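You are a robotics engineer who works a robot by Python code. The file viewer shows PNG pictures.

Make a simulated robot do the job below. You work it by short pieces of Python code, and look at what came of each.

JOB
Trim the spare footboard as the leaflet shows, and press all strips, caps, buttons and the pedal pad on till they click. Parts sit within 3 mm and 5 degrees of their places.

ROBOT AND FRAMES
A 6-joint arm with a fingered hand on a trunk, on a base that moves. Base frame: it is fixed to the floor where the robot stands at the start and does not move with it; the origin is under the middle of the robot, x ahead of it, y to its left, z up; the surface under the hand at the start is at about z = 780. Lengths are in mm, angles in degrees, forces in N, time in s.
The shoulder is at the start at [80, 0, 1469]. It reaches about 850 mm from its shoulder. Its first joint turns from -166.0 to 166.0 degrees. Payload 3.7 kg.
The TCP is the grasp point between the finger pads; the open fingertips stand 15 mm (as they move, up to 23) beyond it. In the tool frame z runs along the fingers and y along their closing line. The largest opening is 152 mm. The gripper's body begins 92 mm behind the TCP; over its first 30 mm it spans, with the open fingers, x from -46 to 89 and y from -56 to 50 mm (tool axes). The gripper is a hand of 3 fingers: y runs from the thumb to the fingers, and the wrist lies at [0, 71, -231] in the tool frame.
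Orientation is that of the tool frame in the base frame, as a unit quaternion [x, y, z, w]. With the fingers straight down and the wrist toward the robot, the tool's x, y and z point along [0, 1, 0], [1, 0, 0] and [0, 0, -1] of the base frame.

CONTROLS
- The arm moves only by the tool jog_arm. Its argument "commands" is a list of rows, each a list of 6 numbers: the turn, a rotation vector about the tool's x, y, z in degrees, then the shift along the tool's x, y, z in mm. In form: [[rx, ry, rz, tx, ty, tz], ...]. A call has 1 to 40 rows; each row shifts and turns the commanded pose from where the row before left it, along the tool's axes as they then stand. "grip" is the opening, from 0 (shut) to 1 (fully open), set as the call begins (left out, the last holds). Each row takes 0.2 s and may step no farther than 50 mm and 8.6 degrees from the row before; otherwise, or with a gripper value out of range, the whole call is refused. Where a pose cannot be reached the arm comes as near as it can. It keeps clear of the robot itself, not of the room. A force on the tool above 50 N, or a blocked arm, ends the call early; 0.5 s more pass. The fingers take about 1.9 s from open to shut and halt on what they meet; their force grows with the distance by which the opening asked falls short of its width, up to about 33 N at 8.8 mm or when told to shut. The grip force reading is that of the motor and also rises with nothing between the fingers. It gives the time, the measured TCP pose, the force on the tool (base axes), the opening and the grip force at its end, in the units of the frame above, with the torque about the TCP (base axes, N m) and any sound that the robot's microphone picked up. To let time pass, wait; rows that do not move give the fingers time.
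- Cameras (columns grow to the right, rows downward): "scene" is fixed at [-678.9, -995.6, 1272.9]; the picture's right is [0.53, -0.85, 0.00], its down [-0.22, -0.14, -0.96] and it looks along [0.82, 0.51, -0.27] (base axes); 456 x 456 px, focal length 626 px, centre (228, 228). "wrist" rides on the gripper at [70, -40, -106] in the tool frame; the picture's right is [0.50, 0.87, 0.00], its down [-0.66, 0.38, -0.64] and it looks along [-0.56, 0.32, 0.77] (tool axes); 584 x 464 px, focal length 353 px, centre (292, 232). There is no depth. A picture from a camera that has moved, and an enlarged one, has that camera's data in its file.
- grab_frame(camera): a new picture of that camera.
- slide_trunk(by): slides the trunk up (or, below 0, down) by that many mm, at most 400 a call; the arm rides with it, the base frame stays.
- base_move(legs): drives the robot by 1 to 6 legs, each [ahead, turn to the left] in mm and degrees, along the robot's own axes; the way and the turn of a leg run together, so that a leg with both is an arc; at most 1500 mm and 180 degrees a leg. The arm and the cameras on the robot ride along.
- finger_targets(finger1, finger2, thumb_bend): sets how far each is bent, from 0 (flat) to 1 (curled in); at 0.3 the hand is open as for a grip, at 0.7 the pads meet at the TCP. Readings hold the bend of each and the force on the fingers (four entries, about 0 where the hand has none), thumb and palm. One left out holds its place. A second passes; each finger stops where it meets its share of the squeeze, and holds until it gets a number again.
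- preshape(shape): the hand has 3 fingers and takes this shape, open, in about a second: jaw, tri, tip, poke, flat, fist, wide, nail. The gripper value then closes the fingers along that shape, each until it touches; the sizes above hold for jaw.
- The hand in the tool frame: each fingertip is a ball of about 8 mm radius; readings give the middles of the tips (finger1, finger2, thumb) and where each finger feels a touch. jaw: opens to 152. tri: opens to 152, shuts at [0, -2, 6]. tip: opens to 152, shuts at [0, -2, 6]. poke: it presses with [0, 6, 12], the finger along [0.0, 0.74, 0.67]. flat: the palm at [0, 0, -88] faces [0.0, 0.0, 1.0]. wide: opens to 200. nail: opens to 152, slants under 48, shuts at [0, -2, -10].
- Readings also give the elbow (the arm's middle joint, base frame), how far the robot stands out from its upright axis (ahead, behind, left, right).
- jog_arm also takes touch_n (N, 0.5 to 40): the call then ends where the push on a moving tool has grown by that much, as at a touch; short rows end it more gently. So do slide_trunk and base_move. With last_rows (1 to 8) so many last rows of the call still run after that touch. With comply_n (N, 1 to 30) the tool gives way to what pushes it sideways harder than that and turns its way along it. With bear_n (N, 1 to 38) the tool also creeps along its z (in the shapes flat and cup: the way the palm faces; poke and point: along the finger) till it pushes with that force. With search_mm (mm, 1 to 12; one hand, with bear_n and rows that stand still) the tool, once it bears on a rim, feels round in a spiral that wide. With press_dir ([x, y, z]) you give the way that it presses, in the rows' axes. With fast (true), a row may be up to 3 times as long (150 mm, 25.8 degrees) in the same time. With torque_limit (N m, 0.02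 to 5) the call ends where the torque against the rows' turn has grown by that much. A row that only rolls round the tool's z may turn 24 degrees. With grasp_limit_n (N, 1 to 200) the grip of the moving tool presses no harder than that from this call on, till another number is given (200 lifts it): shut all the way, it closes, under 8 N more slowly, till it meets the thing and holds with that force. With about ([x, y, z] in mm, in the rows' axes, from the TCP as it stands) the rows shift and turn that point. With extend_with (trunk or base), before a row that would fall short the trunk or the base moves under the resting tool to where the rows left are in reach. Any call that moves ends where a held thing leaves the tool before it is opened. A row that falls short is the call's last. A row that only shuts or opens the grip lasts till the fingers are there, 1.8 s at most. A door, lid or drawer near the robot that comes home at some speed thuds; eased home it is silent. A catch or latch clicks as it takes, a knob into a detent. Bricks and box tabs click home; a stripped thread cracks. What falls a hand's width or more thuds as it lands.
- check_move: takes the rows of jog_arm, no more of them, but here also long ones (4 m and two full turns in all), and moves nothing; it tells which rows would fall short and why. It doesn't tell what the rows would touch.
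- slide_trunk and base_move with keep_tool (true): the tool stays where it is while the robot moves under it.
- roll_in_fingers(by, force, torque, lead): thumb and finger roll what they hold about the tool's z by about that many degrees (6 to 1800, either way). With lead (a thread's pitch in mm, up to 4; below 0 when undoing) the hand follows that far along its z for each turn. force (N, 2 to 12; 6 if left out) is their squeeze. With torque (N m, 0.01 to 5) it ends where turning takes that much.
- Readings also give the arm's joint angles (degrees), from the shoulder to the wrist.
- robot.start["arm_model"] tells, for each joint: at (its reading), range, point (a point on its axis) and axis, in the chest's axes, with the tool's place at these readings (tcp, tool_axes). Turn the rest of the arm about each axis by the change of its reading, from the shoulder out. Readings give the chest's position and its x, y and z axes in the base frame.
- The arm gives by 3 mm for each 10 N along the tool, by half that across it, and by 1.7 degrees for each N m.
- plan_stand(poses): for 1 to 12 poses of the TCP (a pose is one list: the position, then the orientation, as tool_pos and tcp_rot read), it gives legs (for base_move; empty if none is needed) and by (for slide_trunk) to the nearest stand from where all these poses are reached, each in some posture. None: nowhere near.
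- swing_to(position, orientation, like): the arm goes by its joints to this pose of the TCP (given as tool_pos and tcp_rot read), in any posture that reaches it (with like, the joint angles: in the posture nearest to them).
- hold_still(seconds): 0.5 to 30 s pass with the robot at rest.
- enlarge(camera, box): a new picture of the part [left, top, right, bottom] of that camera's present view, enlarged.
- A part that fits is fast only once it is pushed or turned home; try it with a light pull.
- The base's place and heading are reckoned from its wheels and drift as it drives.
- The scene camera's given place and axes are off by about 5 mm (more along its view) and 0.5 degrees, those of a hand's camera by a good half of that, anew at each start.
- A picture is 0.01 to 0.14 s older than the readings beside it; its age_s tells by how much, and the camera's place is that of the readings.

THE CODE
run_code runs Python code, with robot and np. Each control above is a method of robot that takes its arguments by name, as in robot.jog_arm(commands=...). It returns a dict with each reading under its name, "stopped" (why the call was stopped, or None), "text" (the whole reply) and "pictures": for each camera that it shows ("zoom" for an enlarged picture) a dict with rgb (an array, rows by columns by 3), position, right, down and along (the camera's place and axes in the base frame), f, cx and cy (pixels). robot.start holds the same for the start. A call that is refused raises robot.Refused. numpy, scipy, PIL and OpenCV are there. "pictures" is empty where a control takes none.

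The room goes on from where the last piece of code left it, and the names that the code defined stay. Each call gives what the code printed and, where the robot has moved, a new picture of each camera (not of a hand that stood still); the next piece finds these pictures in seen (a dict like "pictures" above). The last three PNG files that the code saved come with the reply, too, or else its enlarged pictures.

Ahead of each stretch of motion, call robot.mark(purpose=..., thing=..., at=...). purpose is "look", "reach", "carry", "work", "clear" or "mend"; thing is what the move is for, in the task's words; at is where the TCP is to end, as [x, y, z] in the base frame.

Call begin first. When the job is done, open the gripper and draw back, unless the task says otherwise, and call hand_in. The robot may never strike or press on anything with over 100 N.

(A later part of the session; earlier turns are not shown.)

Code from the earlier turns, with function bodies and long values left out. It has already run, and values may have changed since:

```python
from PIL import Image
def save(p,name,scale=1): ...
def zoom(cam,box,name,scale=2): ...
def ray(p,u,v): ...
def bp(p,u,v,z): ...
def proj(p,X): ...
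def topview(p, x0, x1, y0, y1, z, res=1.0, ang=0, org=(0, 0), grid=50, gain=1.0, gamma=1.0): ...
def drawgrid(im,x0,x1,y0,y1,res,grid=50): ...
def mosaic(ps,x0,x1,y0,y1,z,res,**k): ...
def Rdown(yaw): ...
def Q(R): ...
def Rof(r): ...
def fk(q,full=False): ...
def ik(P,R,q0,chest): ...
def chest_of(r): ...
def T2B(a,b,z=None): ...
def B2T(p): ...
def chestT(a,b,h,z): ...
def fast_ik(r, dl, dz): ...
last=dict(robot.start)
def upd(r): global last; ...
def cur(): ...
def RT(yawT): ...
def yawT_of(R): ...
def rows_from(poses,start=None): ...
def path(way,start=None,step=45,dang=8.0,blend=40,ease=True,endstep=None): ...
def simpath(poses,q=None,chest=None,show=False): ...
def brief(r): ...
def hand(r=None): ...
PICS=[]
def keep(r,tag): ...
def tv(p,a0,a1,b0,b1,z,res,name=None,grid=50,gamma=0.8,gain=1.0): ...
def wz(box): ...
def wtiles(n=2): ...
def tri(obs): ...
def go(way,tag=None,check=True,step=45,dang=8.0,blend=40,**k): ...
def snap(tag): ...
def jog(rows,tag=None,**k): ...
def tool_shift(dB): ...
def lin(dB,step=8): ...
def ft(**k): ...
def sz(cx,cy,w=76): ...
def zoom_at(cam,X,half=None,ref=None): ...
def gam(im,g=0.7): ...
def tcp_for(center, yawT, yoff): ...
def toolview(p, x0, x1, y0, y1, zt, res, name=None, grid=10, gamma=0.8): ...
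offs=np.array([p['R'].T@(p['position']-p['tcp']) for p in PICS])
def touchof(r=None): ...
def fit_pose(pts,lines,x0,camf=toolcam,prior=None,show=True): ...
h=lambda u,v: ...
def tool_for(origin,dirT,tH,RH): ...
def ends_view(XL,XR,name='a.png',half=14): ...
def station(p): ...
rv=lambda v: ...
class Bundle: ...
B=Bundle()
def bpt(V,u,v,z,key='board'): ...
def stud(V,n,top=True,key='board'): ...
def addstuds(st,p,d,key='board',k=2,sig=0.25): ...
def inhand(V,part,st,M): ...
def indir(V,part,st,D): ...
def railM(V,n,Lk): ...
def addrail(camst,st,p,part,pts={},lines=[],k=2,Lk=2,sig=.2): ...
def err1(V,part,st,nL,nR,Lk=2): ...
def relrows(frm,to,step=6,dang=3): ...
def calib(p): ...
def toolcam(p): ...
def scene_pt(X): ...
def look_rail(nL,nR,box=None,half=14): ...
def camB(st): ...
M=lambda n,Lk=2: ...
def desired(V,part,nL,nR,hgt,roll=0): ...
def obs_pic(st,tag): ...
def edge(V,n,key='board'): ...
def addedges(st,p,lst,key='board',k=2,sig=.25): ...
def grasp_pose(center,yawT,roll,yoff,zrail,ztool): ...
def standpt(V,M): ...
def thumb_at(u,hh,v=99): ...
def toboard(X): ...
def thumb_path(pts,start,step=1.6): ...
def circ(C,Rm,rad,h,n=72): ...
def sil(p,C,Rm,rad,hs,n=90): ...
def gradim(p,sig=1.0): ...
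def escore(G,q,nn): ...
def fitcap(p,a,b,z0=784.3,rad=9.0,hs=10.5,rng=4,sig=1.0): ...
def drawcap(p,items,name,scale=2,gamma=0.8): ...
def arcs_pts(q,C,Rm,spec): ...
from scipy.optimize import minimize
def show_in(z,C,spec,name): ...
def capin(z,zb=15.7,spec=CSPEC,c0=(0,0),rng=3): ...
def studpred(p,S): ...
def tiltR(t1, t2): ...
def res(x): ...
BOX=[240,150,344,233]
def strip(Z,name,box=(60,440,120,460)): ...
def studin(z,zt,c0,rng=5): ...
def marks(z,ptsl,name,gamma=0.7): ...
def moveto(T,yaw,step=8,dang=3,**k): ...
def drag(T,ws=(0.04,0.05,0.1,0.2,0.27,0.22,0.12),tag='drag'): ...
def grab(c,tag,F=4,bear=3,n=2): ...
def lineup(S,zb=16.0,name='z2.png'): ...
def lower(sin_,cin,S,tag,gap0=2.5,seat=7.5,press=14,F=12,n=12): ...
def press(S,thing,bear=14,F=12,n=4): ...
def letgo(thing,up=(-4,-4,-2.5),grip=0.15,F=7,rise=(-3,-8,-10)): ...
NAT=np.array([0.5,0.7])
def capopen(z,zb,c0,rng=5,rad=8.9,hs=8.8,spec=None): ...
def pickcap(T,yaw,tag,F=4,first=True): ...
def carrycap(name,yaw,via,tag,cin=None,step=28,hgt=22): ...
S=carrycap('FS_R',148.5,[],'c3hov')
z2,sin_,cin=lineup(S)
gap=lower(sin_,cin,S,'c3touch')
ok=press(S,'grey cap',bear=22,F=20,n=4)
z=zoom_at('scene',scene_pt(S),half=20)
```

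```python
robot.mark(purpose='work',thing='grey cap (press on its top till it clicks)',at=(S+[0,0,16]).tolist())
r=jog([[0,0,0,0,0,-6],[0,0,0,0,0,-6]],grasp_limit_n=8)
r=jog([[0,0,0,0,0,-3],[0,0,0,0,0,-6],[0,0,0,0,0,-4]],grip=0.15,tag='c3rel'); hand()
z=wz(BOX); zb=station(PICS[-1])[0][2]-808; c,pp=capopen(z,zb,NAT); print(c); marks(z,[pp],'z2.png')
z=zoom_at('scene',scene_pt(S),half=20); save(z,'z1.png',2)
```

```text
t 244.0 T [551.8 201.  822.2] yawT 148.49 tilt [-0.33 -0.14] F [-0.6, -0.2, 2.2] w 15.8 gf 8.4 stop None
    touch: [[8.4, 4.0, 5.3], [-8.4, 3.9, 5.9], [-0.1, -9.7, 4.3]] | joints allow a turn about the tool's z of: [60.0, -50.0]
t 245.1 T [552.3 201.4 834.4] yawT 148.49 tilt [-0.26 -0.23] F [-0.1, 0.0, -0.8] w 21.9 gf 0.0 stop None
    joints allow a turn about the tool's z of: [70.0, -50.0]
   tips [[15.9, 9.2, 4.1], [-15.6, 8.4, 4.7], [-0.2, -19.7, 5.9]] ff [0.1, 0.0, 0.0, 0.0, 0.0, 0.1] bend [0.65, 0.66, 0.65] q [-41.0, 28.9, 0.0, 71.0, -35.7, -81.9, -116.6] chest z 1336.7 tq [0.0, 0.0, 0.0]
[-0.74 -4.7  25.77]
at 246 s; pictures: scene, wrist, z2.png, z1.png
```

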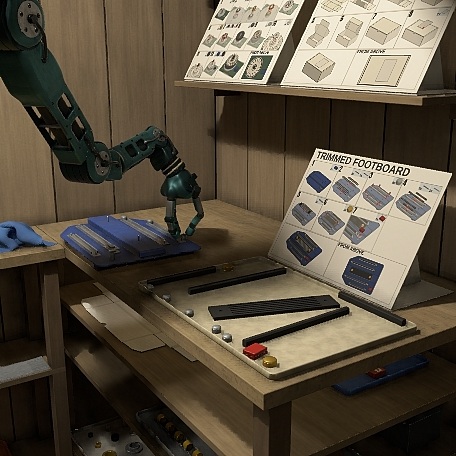

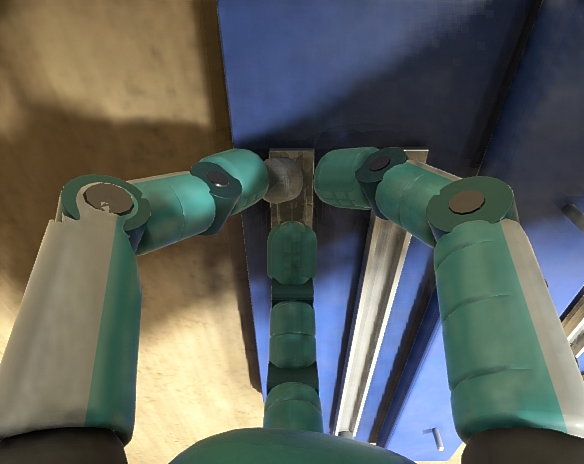

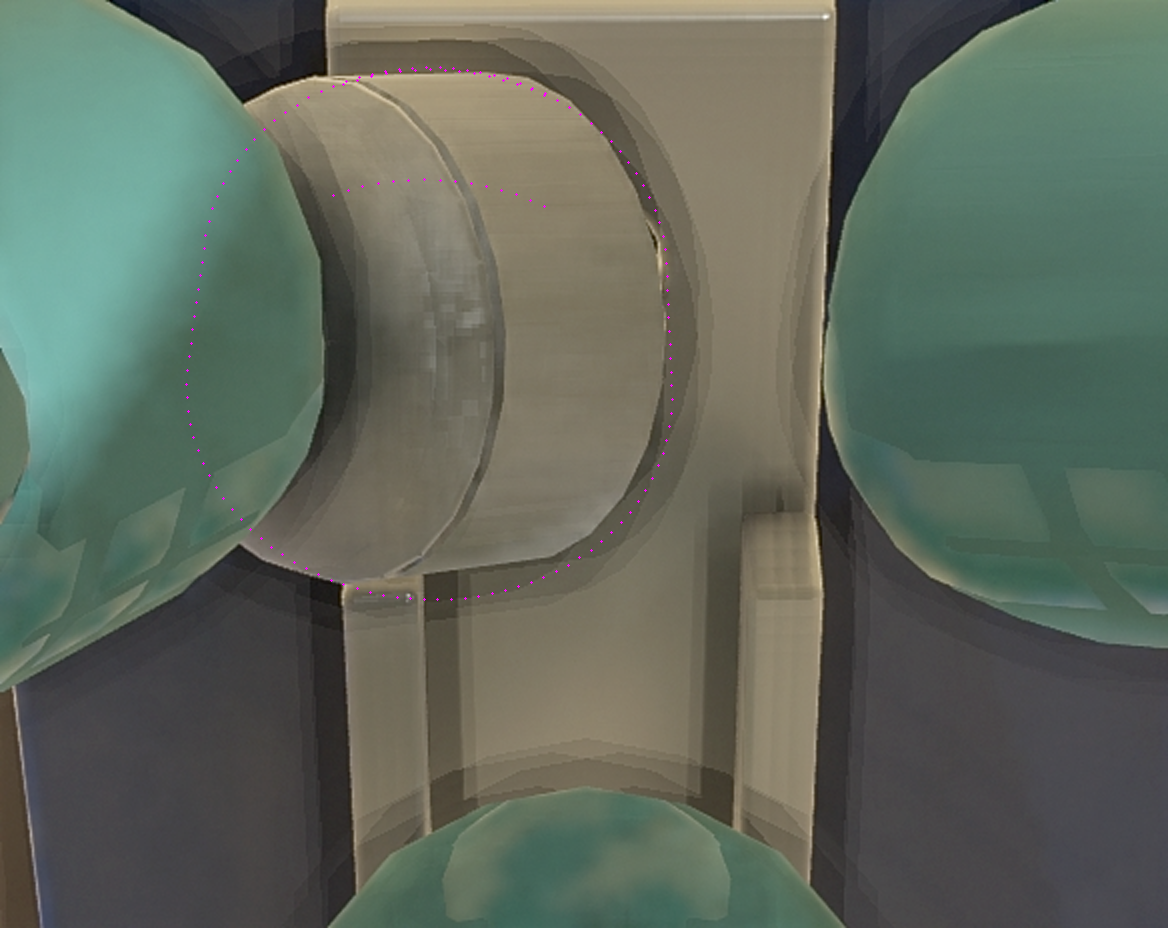

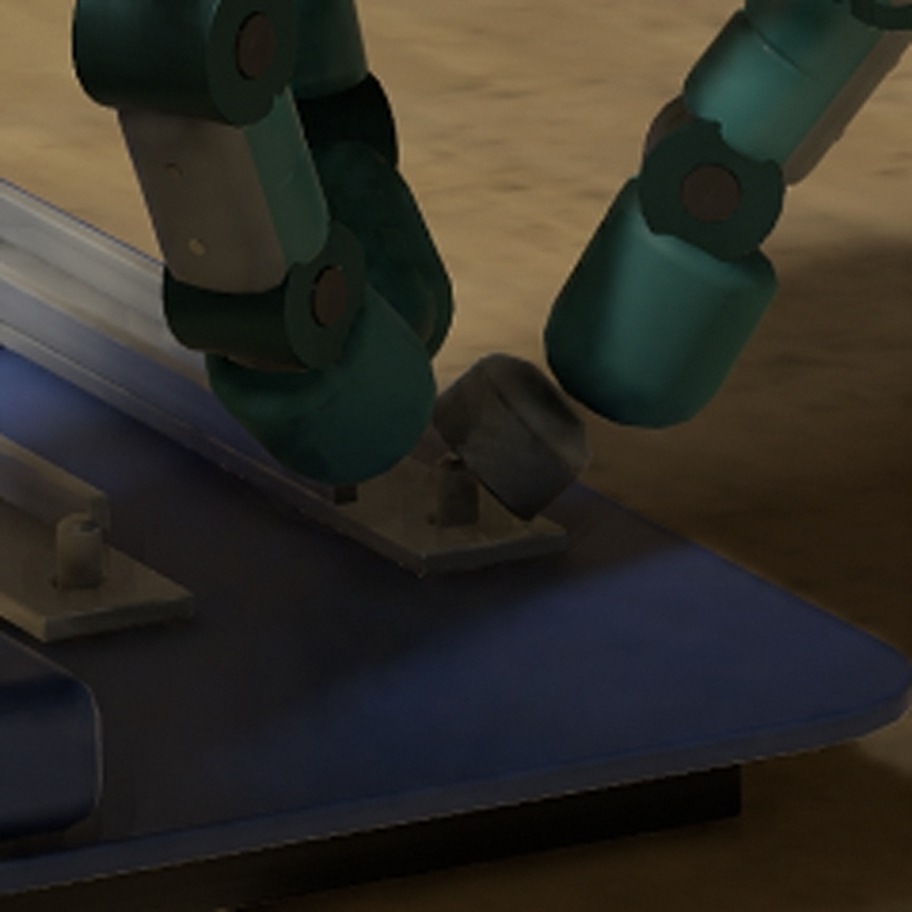

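```python
zw=calib(wz(BOX)); sc_=calib(z)
print('FL_R stud in scene',proj(sc_,stud(B.val,'FL_R'))*2,'FS_R',proj(sc_,S)*2)
obs=[(zw,9,8.3,[(350,80),(415,120),(465,190),(495,280),(502,350),(490,440),(462,510),(425,560)]),
     (zw,8.8,0,[(520,75),(575,103),(625,160),(660,245),(666,330),(655,425),(620,500),(560,553)]),
     (sc_,9,8.3,[(480,372),(505,395),(535,432),(562,465)]),
     (sc_,8.8,0,[(434,418),(450,447),(480,483),(515,514),(535,516)])]
def res(x):
    C=T2B(*x[:3]); Rm=tiltR(x[3],x[4]); out=[]
    for p,rad,h,pts in obs:
        uv=proj(p,circ(C,Rm,rad,h,1440)); off=offs if p is sc_ else 0
        for u in pts: out.append(np.linalg.norm(uv+off-np.array(u)/2,axis=1).min())
    return np.array(out)
offs=np.array([78,519])/2-proj(sc_,stud(B.val,'FL_R')); print(offs)
best=None
for z0 in (811,813,815):
    x0=np.array([554,200,z0,-42,0.]); s=minimize(lambda x:(res(x)**2).sum(),x0,method='Nelder-Mead',options=dict(xatol=.02,fatol=.02,initial_simplex=x0+np.vstack([np.zeros(5),np.diag([1,1,1,4,4])])))
    if best is None or s.fun<best.fun: best=s
x=best.x; print(x.round(2),res(x).round(1))
Cc=T2B(*x[:3]); Rm=tiltR(x[3],x[4]); print('low corner above flange',min(circ(Cc,Rm,9,0)[:,2])-806.85)
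drawcap(zw,[(Cc,Rm,9,(0,8.3)),(Cc,Rm,4.8,(12.8,))],'z2.png')
tv(calib(PICS[-1]),535,575,180,225,806.85,0.05,'tv.png',grid=5); print(B2T(station(PICS[-1])[0]))
```

```text
FL_R stud in scene [ 77.36 518.91] FS_R [456.58 456.29]
[0.32 0.04]
[554.12 198.6  812.45 -49.34 -18.23] [0.5 0.4 0.2 0.1 0.1 1.2 1.3 0.9 2.  1.  1.  0.8 1.7 0.8 0.2 3.5 4.7 0.  0.5 0.4 0.5 1.5 0.9 1.4 3.6]
low corner above flange -1.4729316068970775
[552.56 201.42 833.77]
at 246 s; pictures: z2.png, tv.png
```

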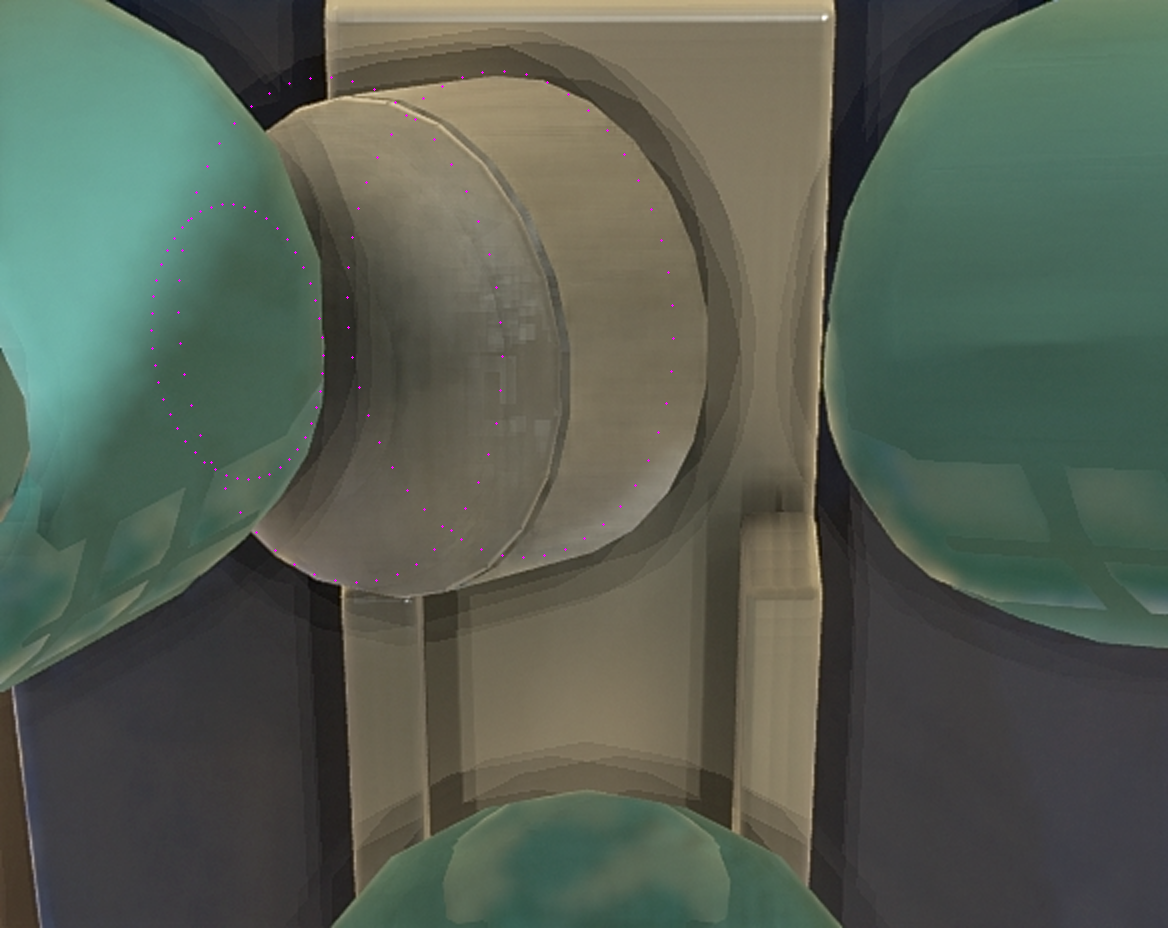

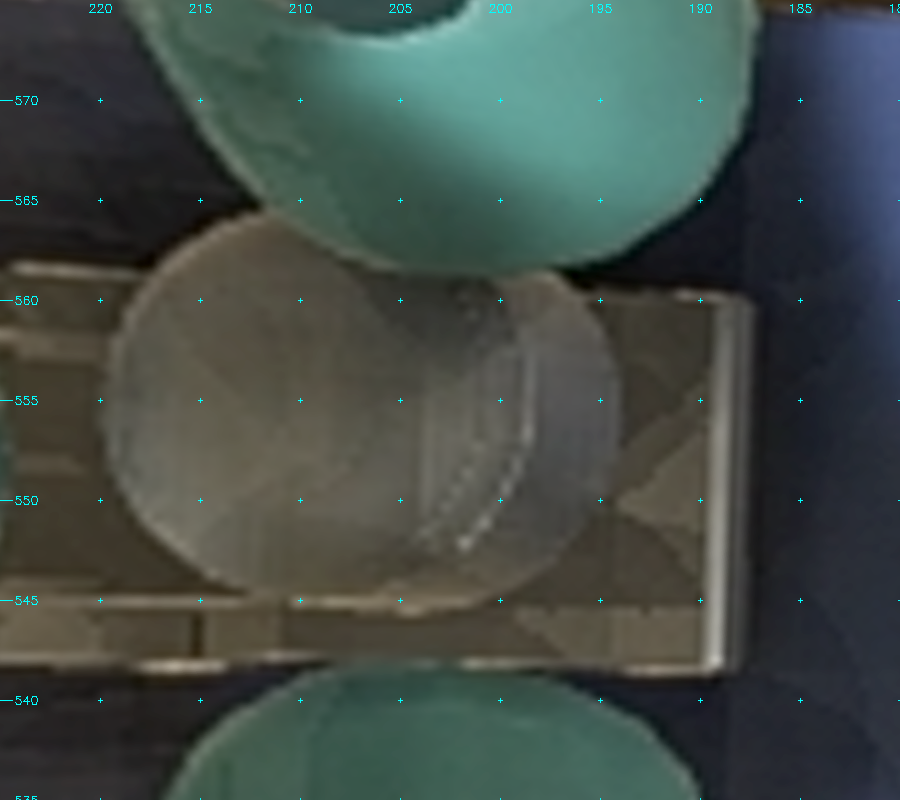

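```python
r=upd(robot.hold_still(seconds=1.0)); hand(); snap('c3wait')
zw=wz(BOX); save(zw,'z2.png',2)
z=zoom_at('scene',scene_pt(S),half=20); Image.fromarray(gam(z['rgb'].astype(np.uint8),0.6)).resize((912,912),Image.LANCZOS).save('z1.png')
```

```text
tips [[16.7, 10.6, 5.6], [-17.9, 10.0, 6.5], [-0.6, -20.2, 6.3]] ff [0.0, 0.0, 0.1, 0.0, 0.0, 0.1] bend [0.64, 0.64, 0.64] q [-41.0, 28.9, 0.0, 70.9, -35.7, -81.8, -116.6] chest z 1336.7 tq [0.03, -0.05, 0.04]
at 247 s; pictures: scene, wrist, z2.png, z1.png
```

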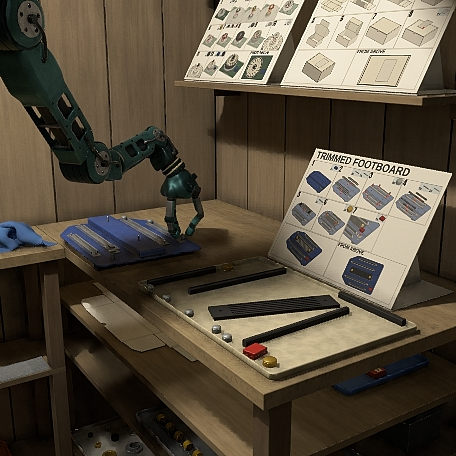

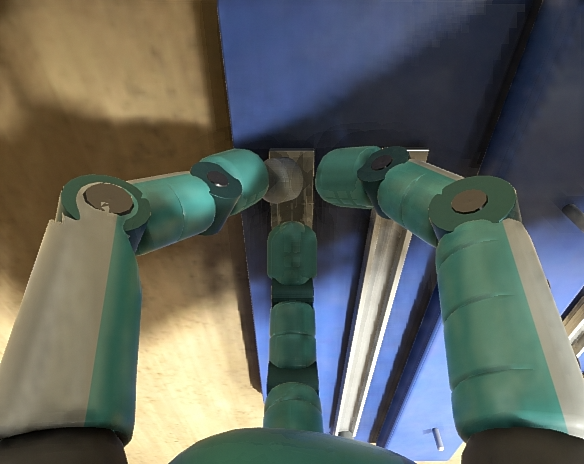

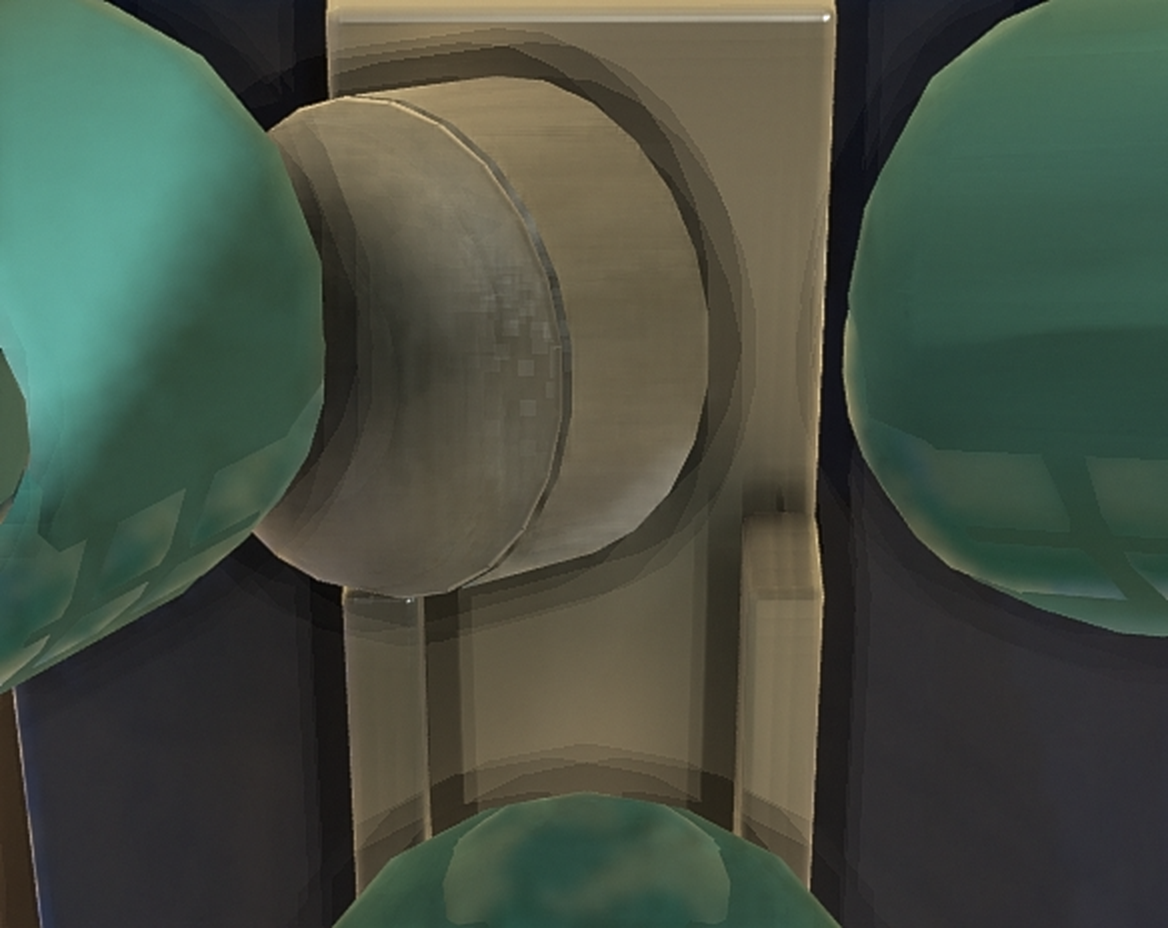

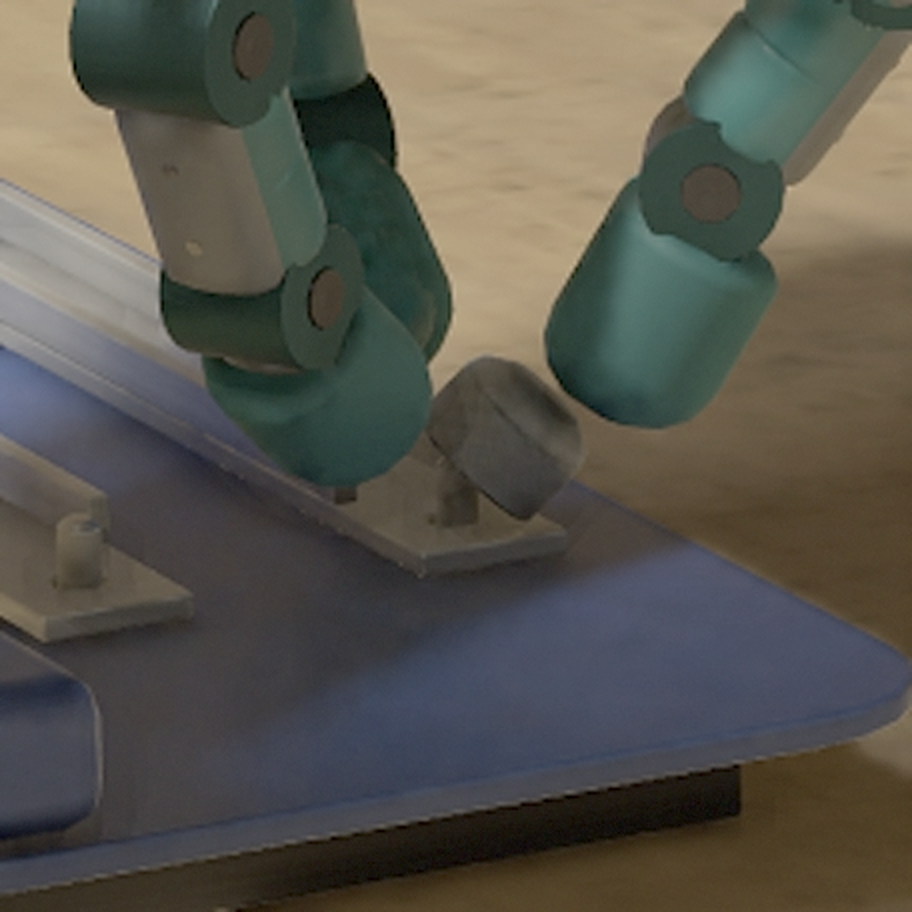

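```python
zw=calib(zw); sc_=calib(z)
obs=[(zw,9,8.3,[(365,96),(440,125),(500,180),(545,260),(568,360),(560,460),(528,535),(470,586)]),
     (zw,8.8,0,[(510,76),(580,100),(640,152),(685,225),(708,310),(706,400),(682,475),(640,527),(595,555)]),
     (sc_,9,8.3,[(478,378),(493,405),(525,437),(555,458)]),
     (sc_,8.8,0,[(428,428),(447,460),(480,492),(515,517),(535,515)])]
best=None
for z0 in (811,813,815):
    x0=np.array([553,199,z0,-42,-10.]); s=minimize(lambda x:(res(x)**2).sum(),x0,method='Nelder-Mead',options=dict(xatol=.02,fatol=.02,initial_simplex=x0+np.vstack([np.zeros(5),np.diag([1,1,1,4,4])])))
    if best is None or s.fun<best.fun: best=s
x=best.x; print(x.round(2),res(x).round(1))
Cc=T2B(*x[:3]); Rm=tiltR(x[3],x[4]); cc=circ(Cc,Rm,9,0); lo=cc[np.argmin(cc[:,2])]; print('low corner',B2T(lo).round(1),lo[2]-806.85,'axis',B2T(Rm[:,2]).round(2),'stud',B2T(S).round(1))
print('top centre',B2T(Cc+Rm[:,2]*12.7).round(1),'stud tip in cap frame',(Rm.T@(S-Cc)).round(1), B2T(S-Cc))
drawcap(zw,[(Cc,Rm,9,(0,8.3)),(Cc,Rm,4.8,(12.8,)),(S,np.eye(3),2.45,(-1.3,))],'z2.png')
Ps,Rs=station(PICS[-1]); print([B2T(Ps+Rs@np.array(t)).round(1) for t in last['fingertips']])
```

```text
[553.18 198.45 812.87 -41.46 -17.26] [1.2 0.5 0.4 0.3 0.3 0.3 0.7 0.4 3.4 0.4 1.  0.8 0.6 0.3 0.9 1.2 2.5 1.6 1.2 1.4 0.2 1.7 1.1 1.2 0.7 1.8]
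low corner [558.9 195.4 806.6] -0.26552698892453463 axis [ 0.63 -0.3   0.72] stud [551.1 199.  814.3]
top centre [561.2 194.7 822. ] stud tip in cap frame [-2.1  1.4 -0.4] [-2.05  0.51  1.48]
[array([534.6, 192.6, 828. ]), array([553.1, 221.8, 826.9]), array([569.9, 191.2, 827.2])]
at 247 s; pictures: z2.png
```

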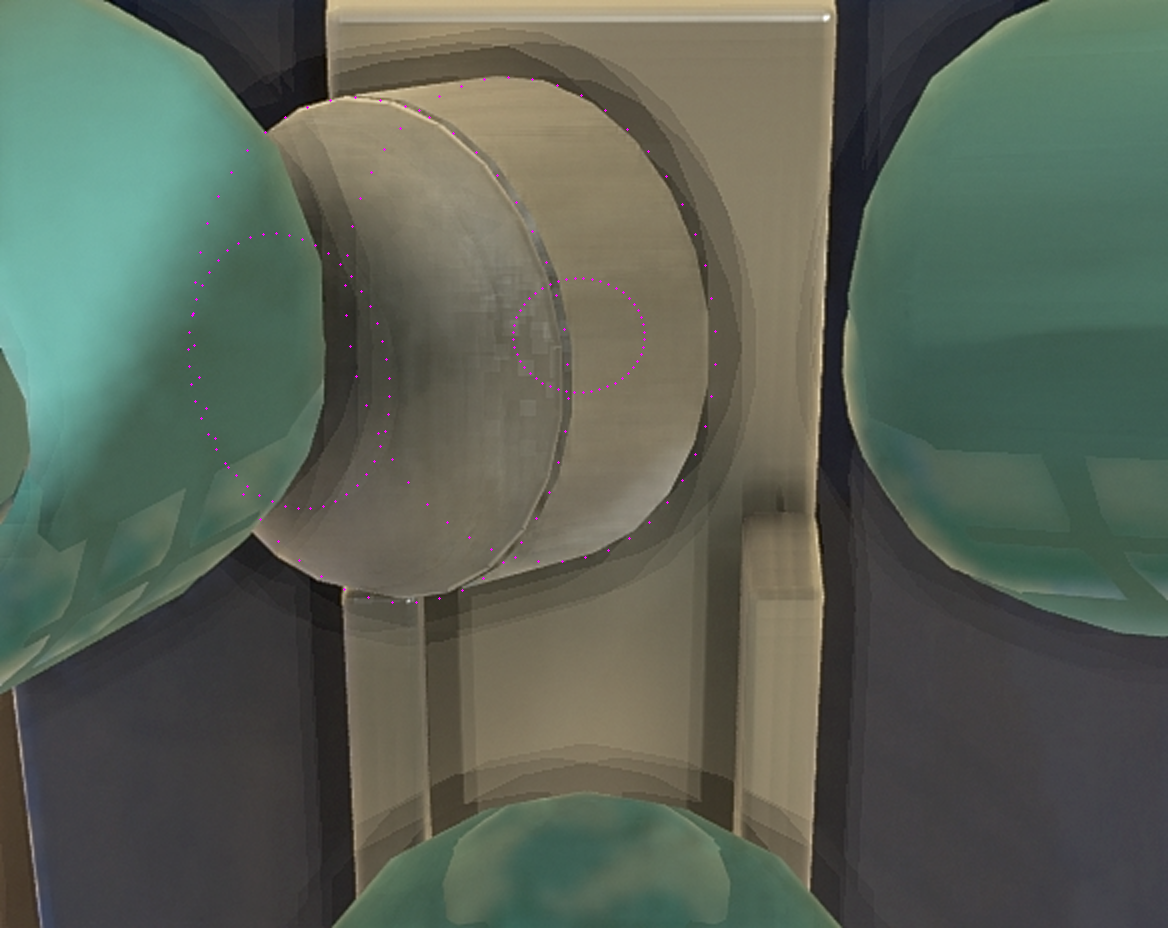

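```python
robot.mark(purpose='mend',thing='grey cap (leans on its stud; nudge it upright)',at=T2B(551.5,199.5,825.5).tolist())
r=jog([[0,0,0,0,0,0]],grip=0.24,grasp_limit_n=10); hand()
r=moveto((551.6,199.6,825.8),148.5,step=4,tag='c3n0'); hand()
Ps,Rs=station(PICS[-1]); print([B2T(Ps+Rs@np.array(t)).round(1) for t in last['fingertips']])
def look2(S,half=20):
    zw=wz(BOX); save(zw,'z2.png',2)
    z=zoom_at('scene',scene_pt(S),half=half); Image.fromarray(gam(z['rgb'].astype(np.uint8),0.6)).resize((912,912),Image.LANCZOS).save('z1.png'); return zw,z
zw,z=look2(S)
```

```text
t 247.3 T [552.2 201.3 834. ] yawT 148.49 tilt [-0.42 -0.22] F [-0.8, 0.5, -0.3] w 36.7 gf 0.2 stop None
    mean force: [-0.1, -0.04, -0.05] | joints allow a turn about the tool's z of: [70.0, -50.0]
   tips [[23.2, 12.8, 5.4], [-23.3, 13.0, 5.8], [0.0, -26.3, 5.8]] ff [0.0, 0.1, 0.0, 0.1, 0.0, 0.0] bend [0.61, 0.61, 0.6] q [-41.0, 28.9, 0.0, 70.9, -35.7, -81.8, -116.6] chest z 1336.7 tq [-0.01, 0.03, -0.05]
t 248.1 T [552.  198.9 824.4] yawT 148.49 tilt [-0.14  0.33] F [0.1, -0.7, 0.3] w 37.1 gf 0.0 stop None
    joints allow a turn about the tool's z of: [70.0, -50.0]
   tips [[23.2, 12.8, 5.4], [-23.3, 13.0, 5.8], [0.0, -26.3, 5.8]] ff [0.1, 0.2, 0.1, 0.1, 0.0, 0.0] bend [0.61, 0.61, 0.6] q [-40.8, 28.1, 0.0, 70.4, -35.6, -80.3, -115.7] chest z 1336.7 tq [0.0, 0.01, -0.03]
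[array([528.1, 186.7, 819.8]), array([552.1, 226.5, 819.5]), array([573.5, 186.1, 819.3])]
at 248 s; pictures: scene, wrist, z2.png, z1.png
```

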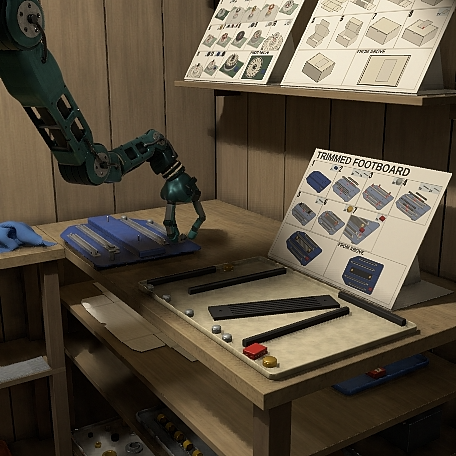

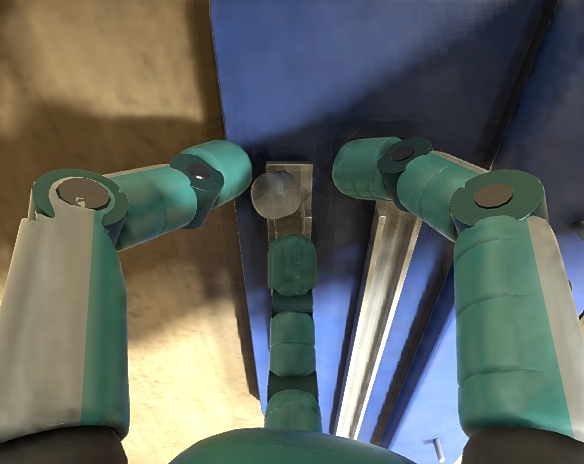

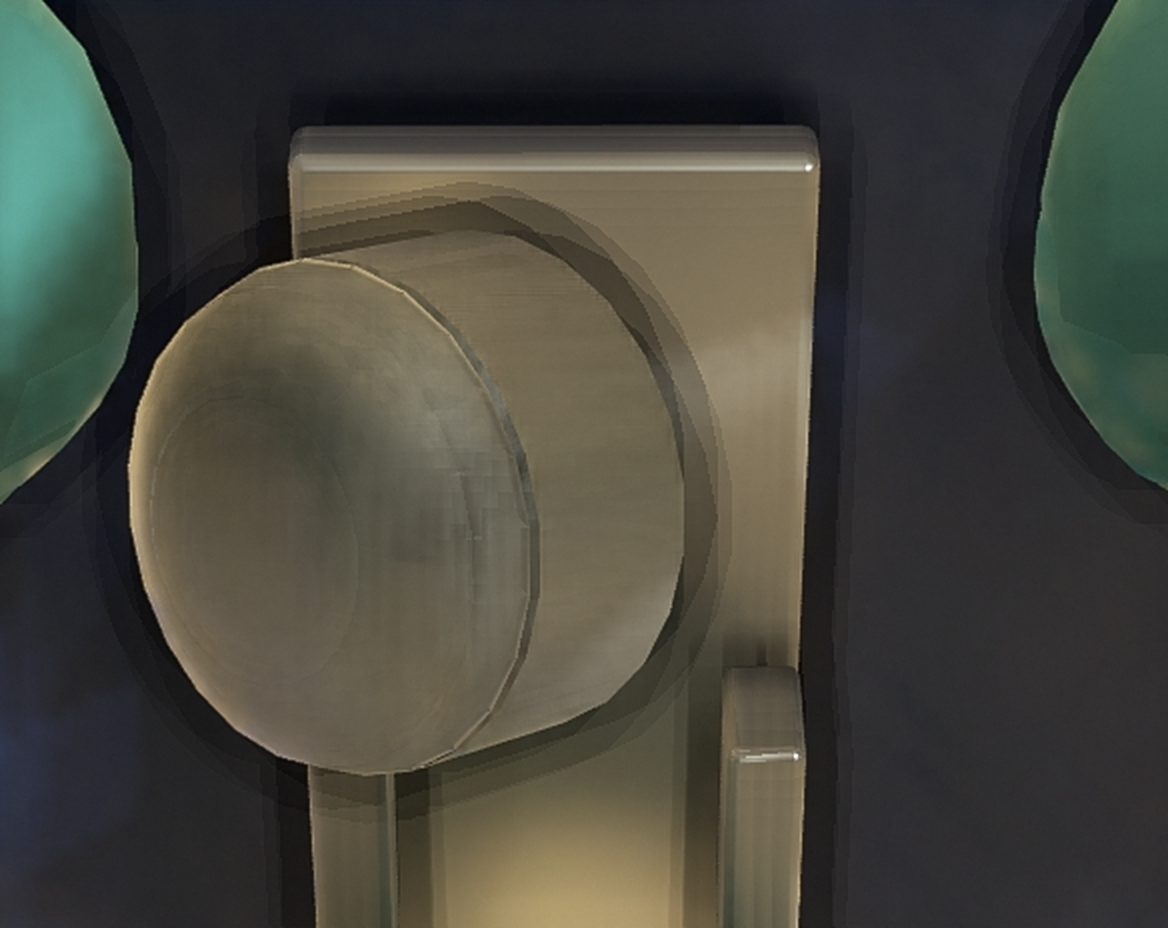

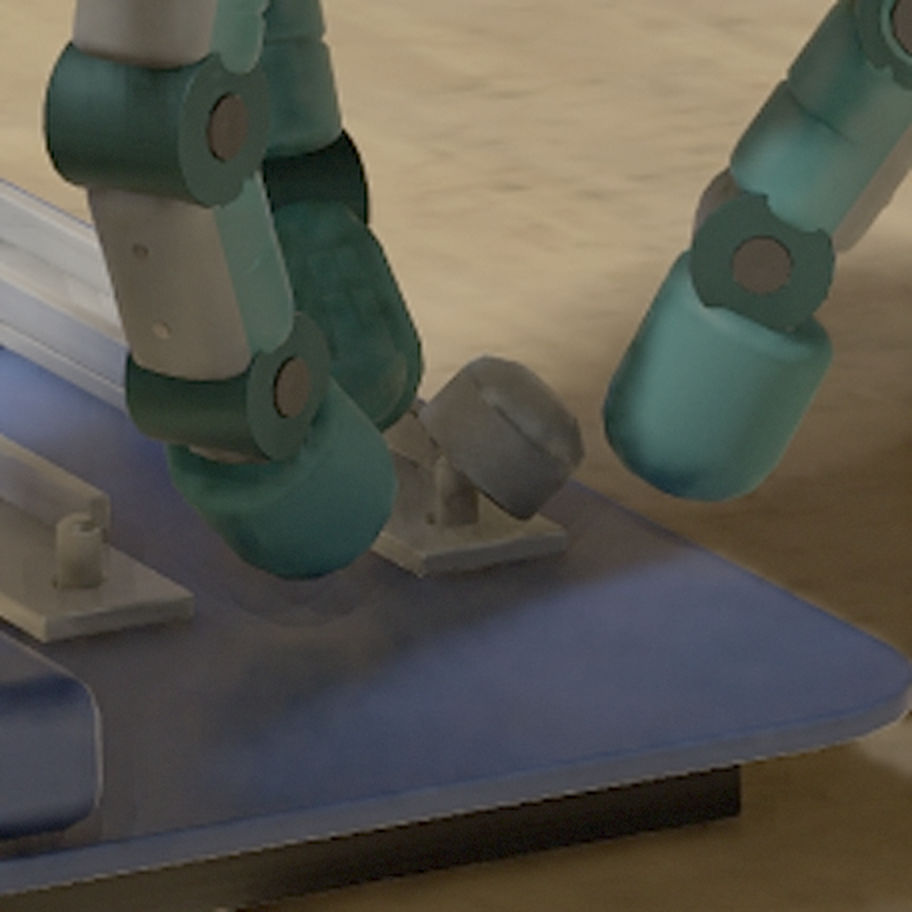

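```python
r=jog([[0,0,0,0,0,0]]*3,grip=0.163,grasp_limit_n=3,tag='c3n1'); hand()
zw,z=look2(S)
```

```text
t 249.4 T [552.5 198.8 824.6] yawT 148.49 tilt [-0.14  0.33] F [0.1, -0.8, -0.5] w 24.8 gf 0.1 stop None
    mean force: [0.45, -0.31, 0.26] | joints allow a turn about the tool's z of: [70.0, -50.0]
   tips [[18.6, 9.4, 6.7], [-16.5, 9.8, 5.8], [-0.3, -21.1, 6.3]] ff [0.0, 0.1, 0.1, 0.0, 0.2, 0.0] bend [0.64, 0.64, 0.63] q [-40.8, 28.1, 0.0, 70.4, -35.6, -80.3, -115.8] chest z 1336.7 tq [0.02, -0.01, 0.01]
at 249 s; pictures: scene, wrist, z2.png, z1.png
```

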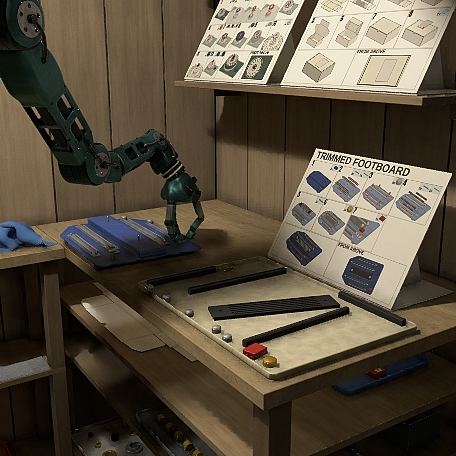

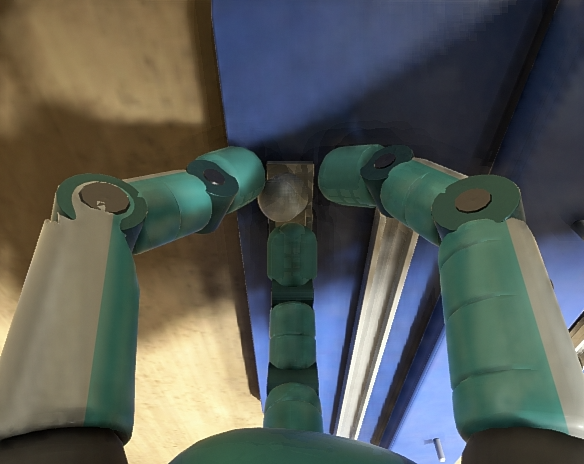

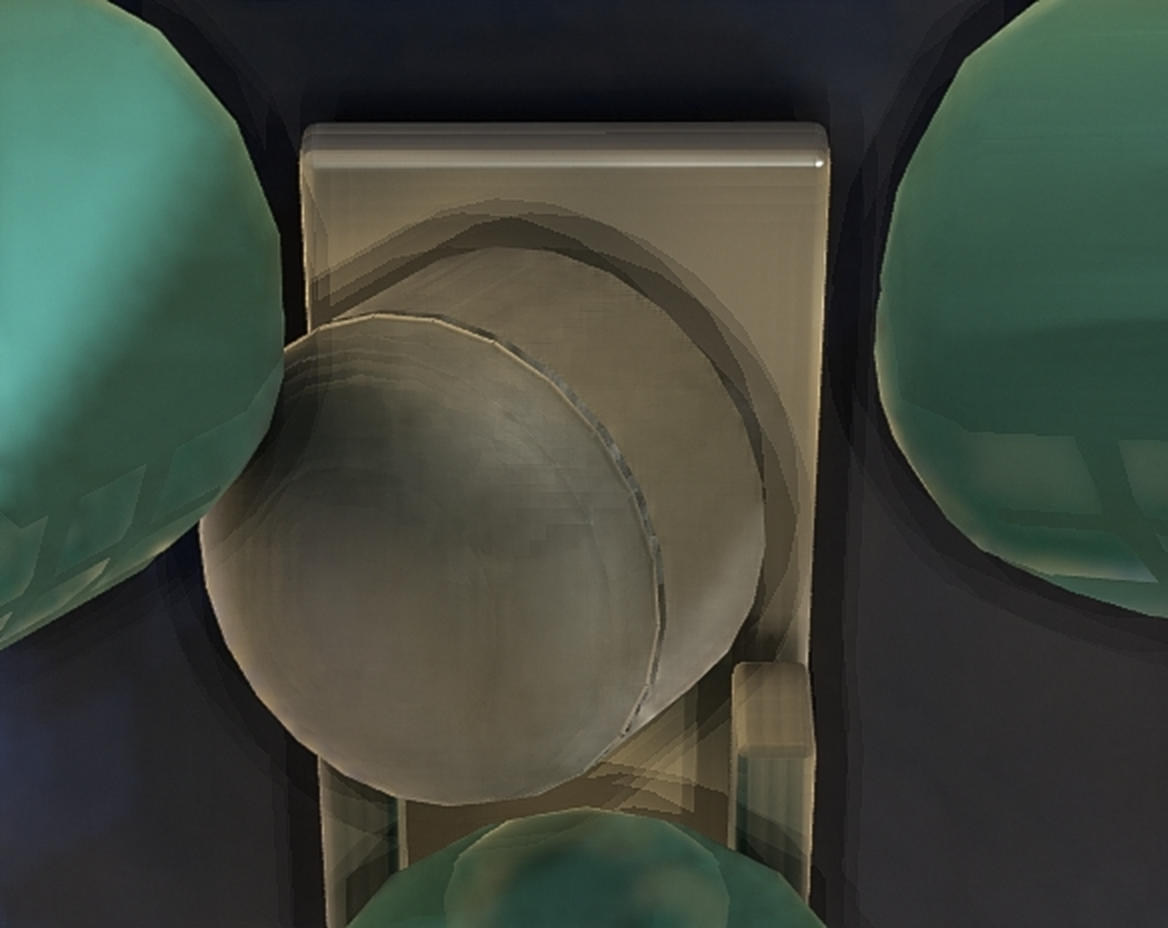

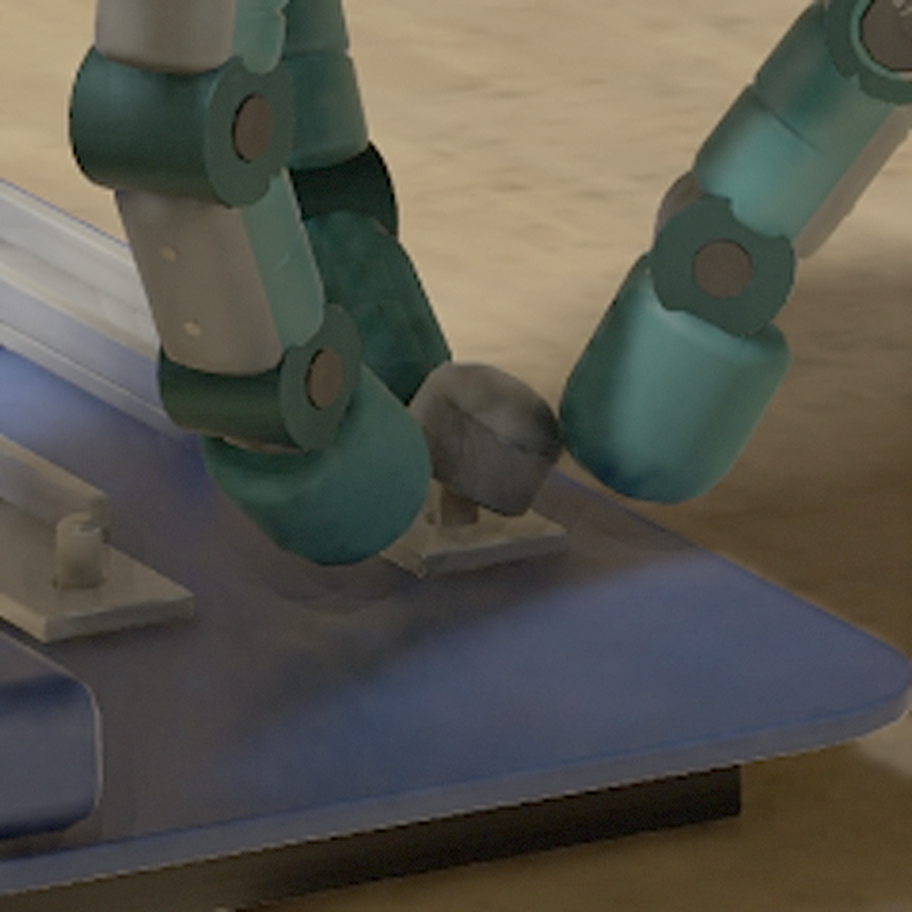

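```python
r=jog([[0,0,0,0,0,-1.5],[0,0,0,0,0,-1.5],[0,0,0,0,0,-0.7],[0,0,0,0,0,0]],grip=0.122,tag='c3n2'); hand()
zw,z=look2(S)
```

```text
t 250.4 T [552.6 199.9 829. ] yawT 148.49 tilt [-0.14  0.33] F [0.4, 0.3, -0.4] w 18.9 gf 0.0 stop None
    joints allow a turn about the tool's z of: [70.0, -50.0]
   tips [[15.1, 8.9, 5.7], [-13.6, 8.9, 6.2], [-0.4, -17.9, 6.1]] ff [0.1, 0.0, 0.1, 0.0, 0.1, 0.0] bend [0.65, 0.66, 0.65] q [-40.8, 28.1, 0.0, 71.0, -35.5, -80.9, -116.2] chest z 1336.7 tq [0.03, 0.04, 0.02]
at 250 s; pictures: scene, wrist, z2.png, z1.png
```

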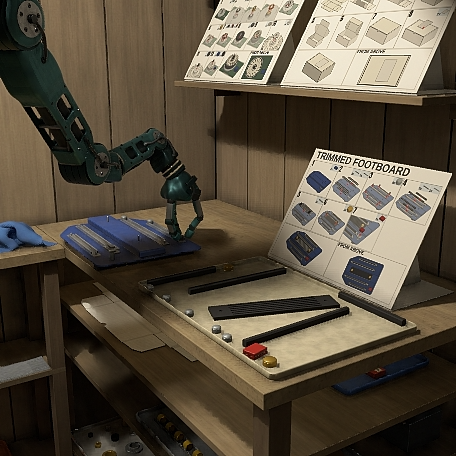

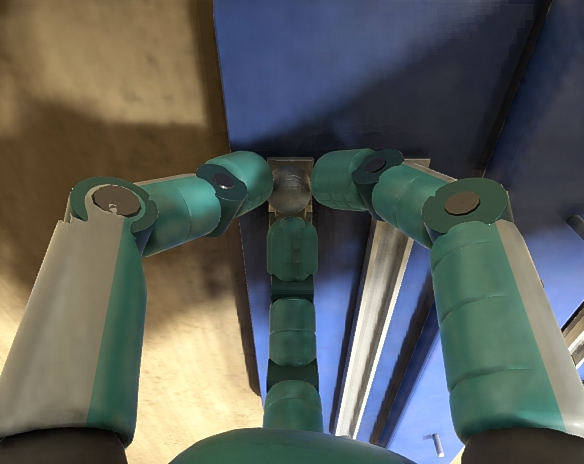

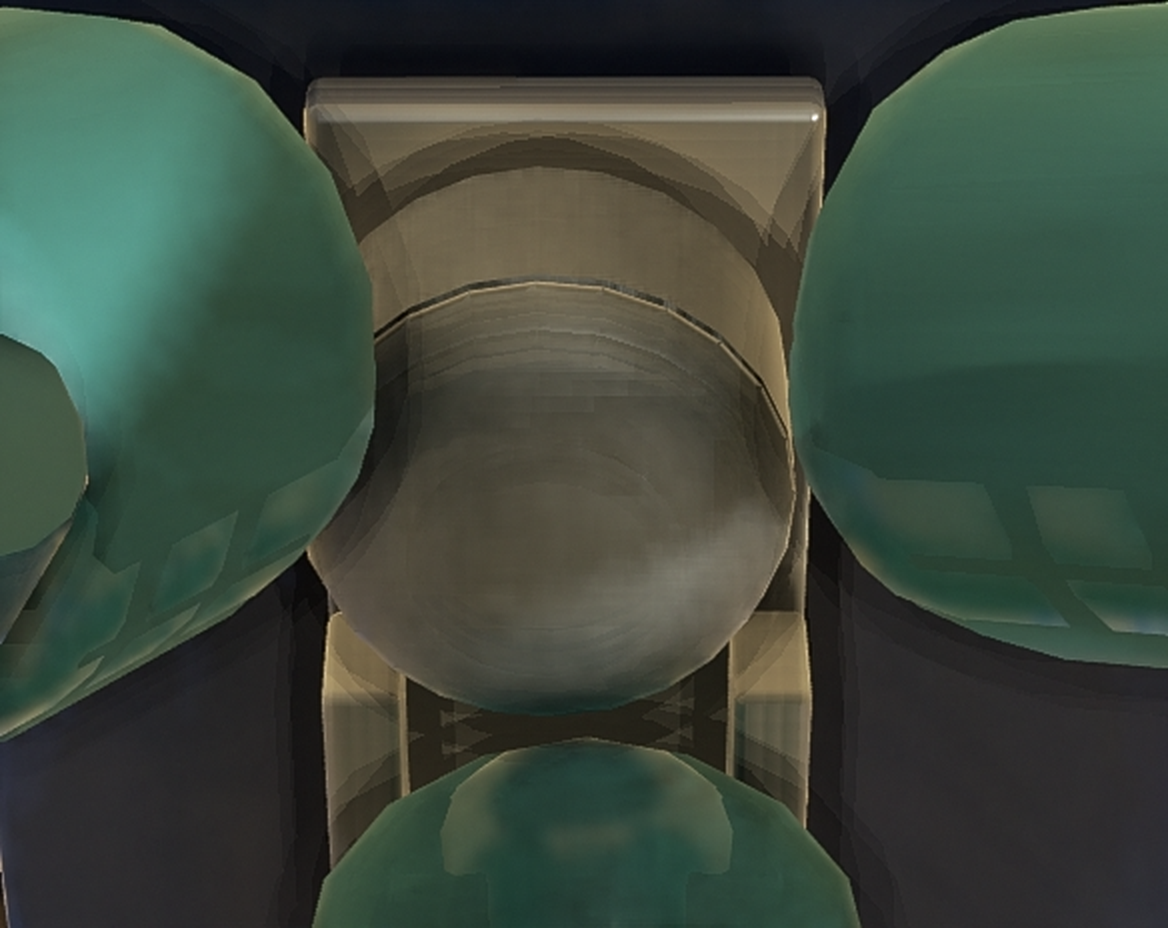

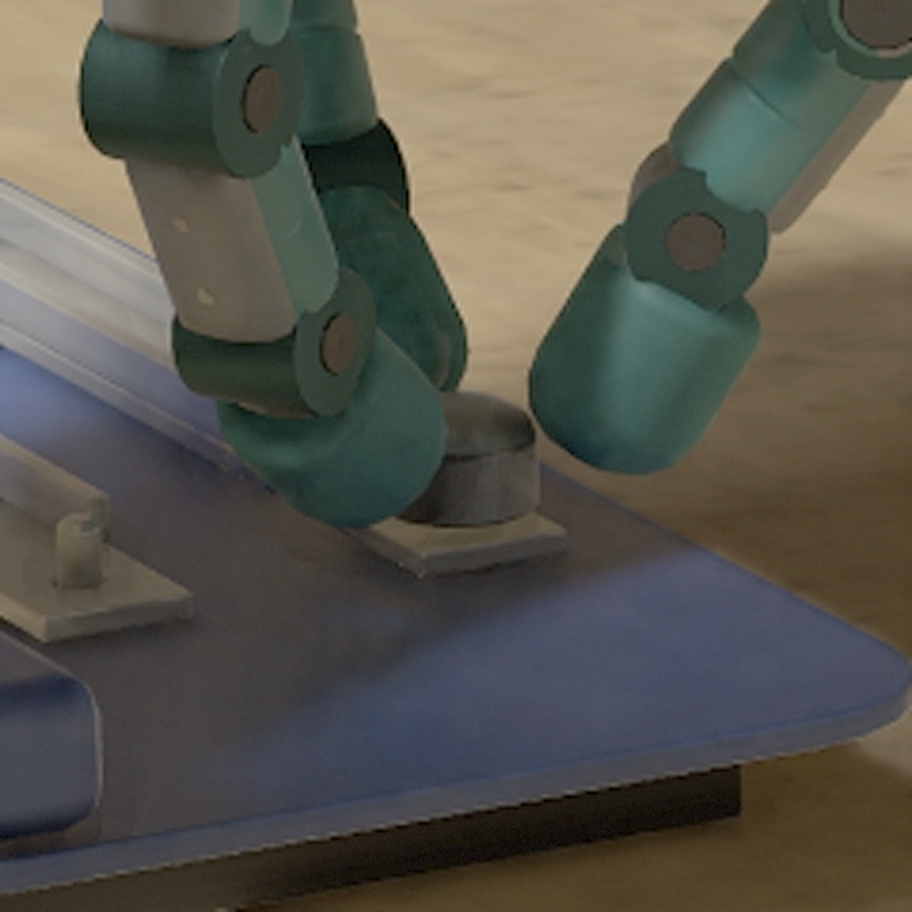

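```python
zb=station(PICS[-1])[0][2]-808.2; c,pp=capopen(zw,zb,NAT,rng=3.5); d=c[:2]-NAT; print(c)
robot.mark(purpose='work',thing='grey cap (press till it clicks)',at=(S+[0,0,17]).tolist())
r=jog([[0,0,0,d[0]*.6,d[1]*.6,-3],[0,0,0,d[0]*.4,d[1]*.4,-1.5]])
r=jog([[0,0,0,0,0,0]],grip=0.05,grasp_limit_n=14); hand()
r=jog([[0,0,0,0,0,0]]*5,bear_n=15,tag='c3p'); hand()
zw,z=look2(S)
```

```text
[ 0.28 -0.32 20.8 ]
t 250.9 T [552.9 199.  834.2] yawT 148.49 tilt [-0.14  0.33] F [-1.0, 0.6, 0.2] w 18.7 gf 0.1 stop None
    joints allow a turn about the tool's z of: [70.0, -50.0]
t 251.8 T [552.9 199.  834.6] yawT 148.49 tilt [-0.07  0.25] F [-0.5, 0.2, 0.8] w 7.1 gf 0.0 stop None
    mean force: [0.29, -0.08, 0.49] | touch: [-, [-7.8, 4.2, 15.1], -] | joints allow a turn about the tool's z of: [70.0, -50.0]
   tips [[9.4, 4.6, 4.9], [-9.4, 5.2, 6.0], [-0.6, -11.1, 6.4]] ff [0.1, 0.9, 0.0, 0.1, 0.0, 0.0] bend [0.69, 0.69, 0.68] q [-40.7, 28.3, 0.0, 71.8, -35.4, -81.6, -116.8] chest z 1336.7 tq [-0.02, 0.01, 0.0]
t 253.2 T [552.4 198.8 829.1] yawT 148.63 tilt [0.34 0.3 ] F [-1.9, 1.7, 15.4] w 6.9 gf 0.0 stop None
    mean force: [-1.16, 0.73, 10.1] | touch: [[6.8, 3.8, 12.1], [-6.9, 5.1, 12.2], [-1.3, -8.1, 11.7]] | joints allow a turn about the tool's z of: [70.0, -50.0] | heard: snap
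   tips [[10.1, 5.9, 6.5], [-11.0, 6.1, 6.1], [0.5, -11.9, 5.7]] ff [9.1, 4.6, 0.1, 0.0, 3.0, 0.0] bend [0.69, 0.68, 0.68] q [-40.7, 28.4, 0.0, 70.2, -35.6, -80.1, -115.9] chest z 1337.9 tq [-0.02, 0.06, 0.04]
at 253 s; pictures: scene, wrist, z2.png, z1.png
```

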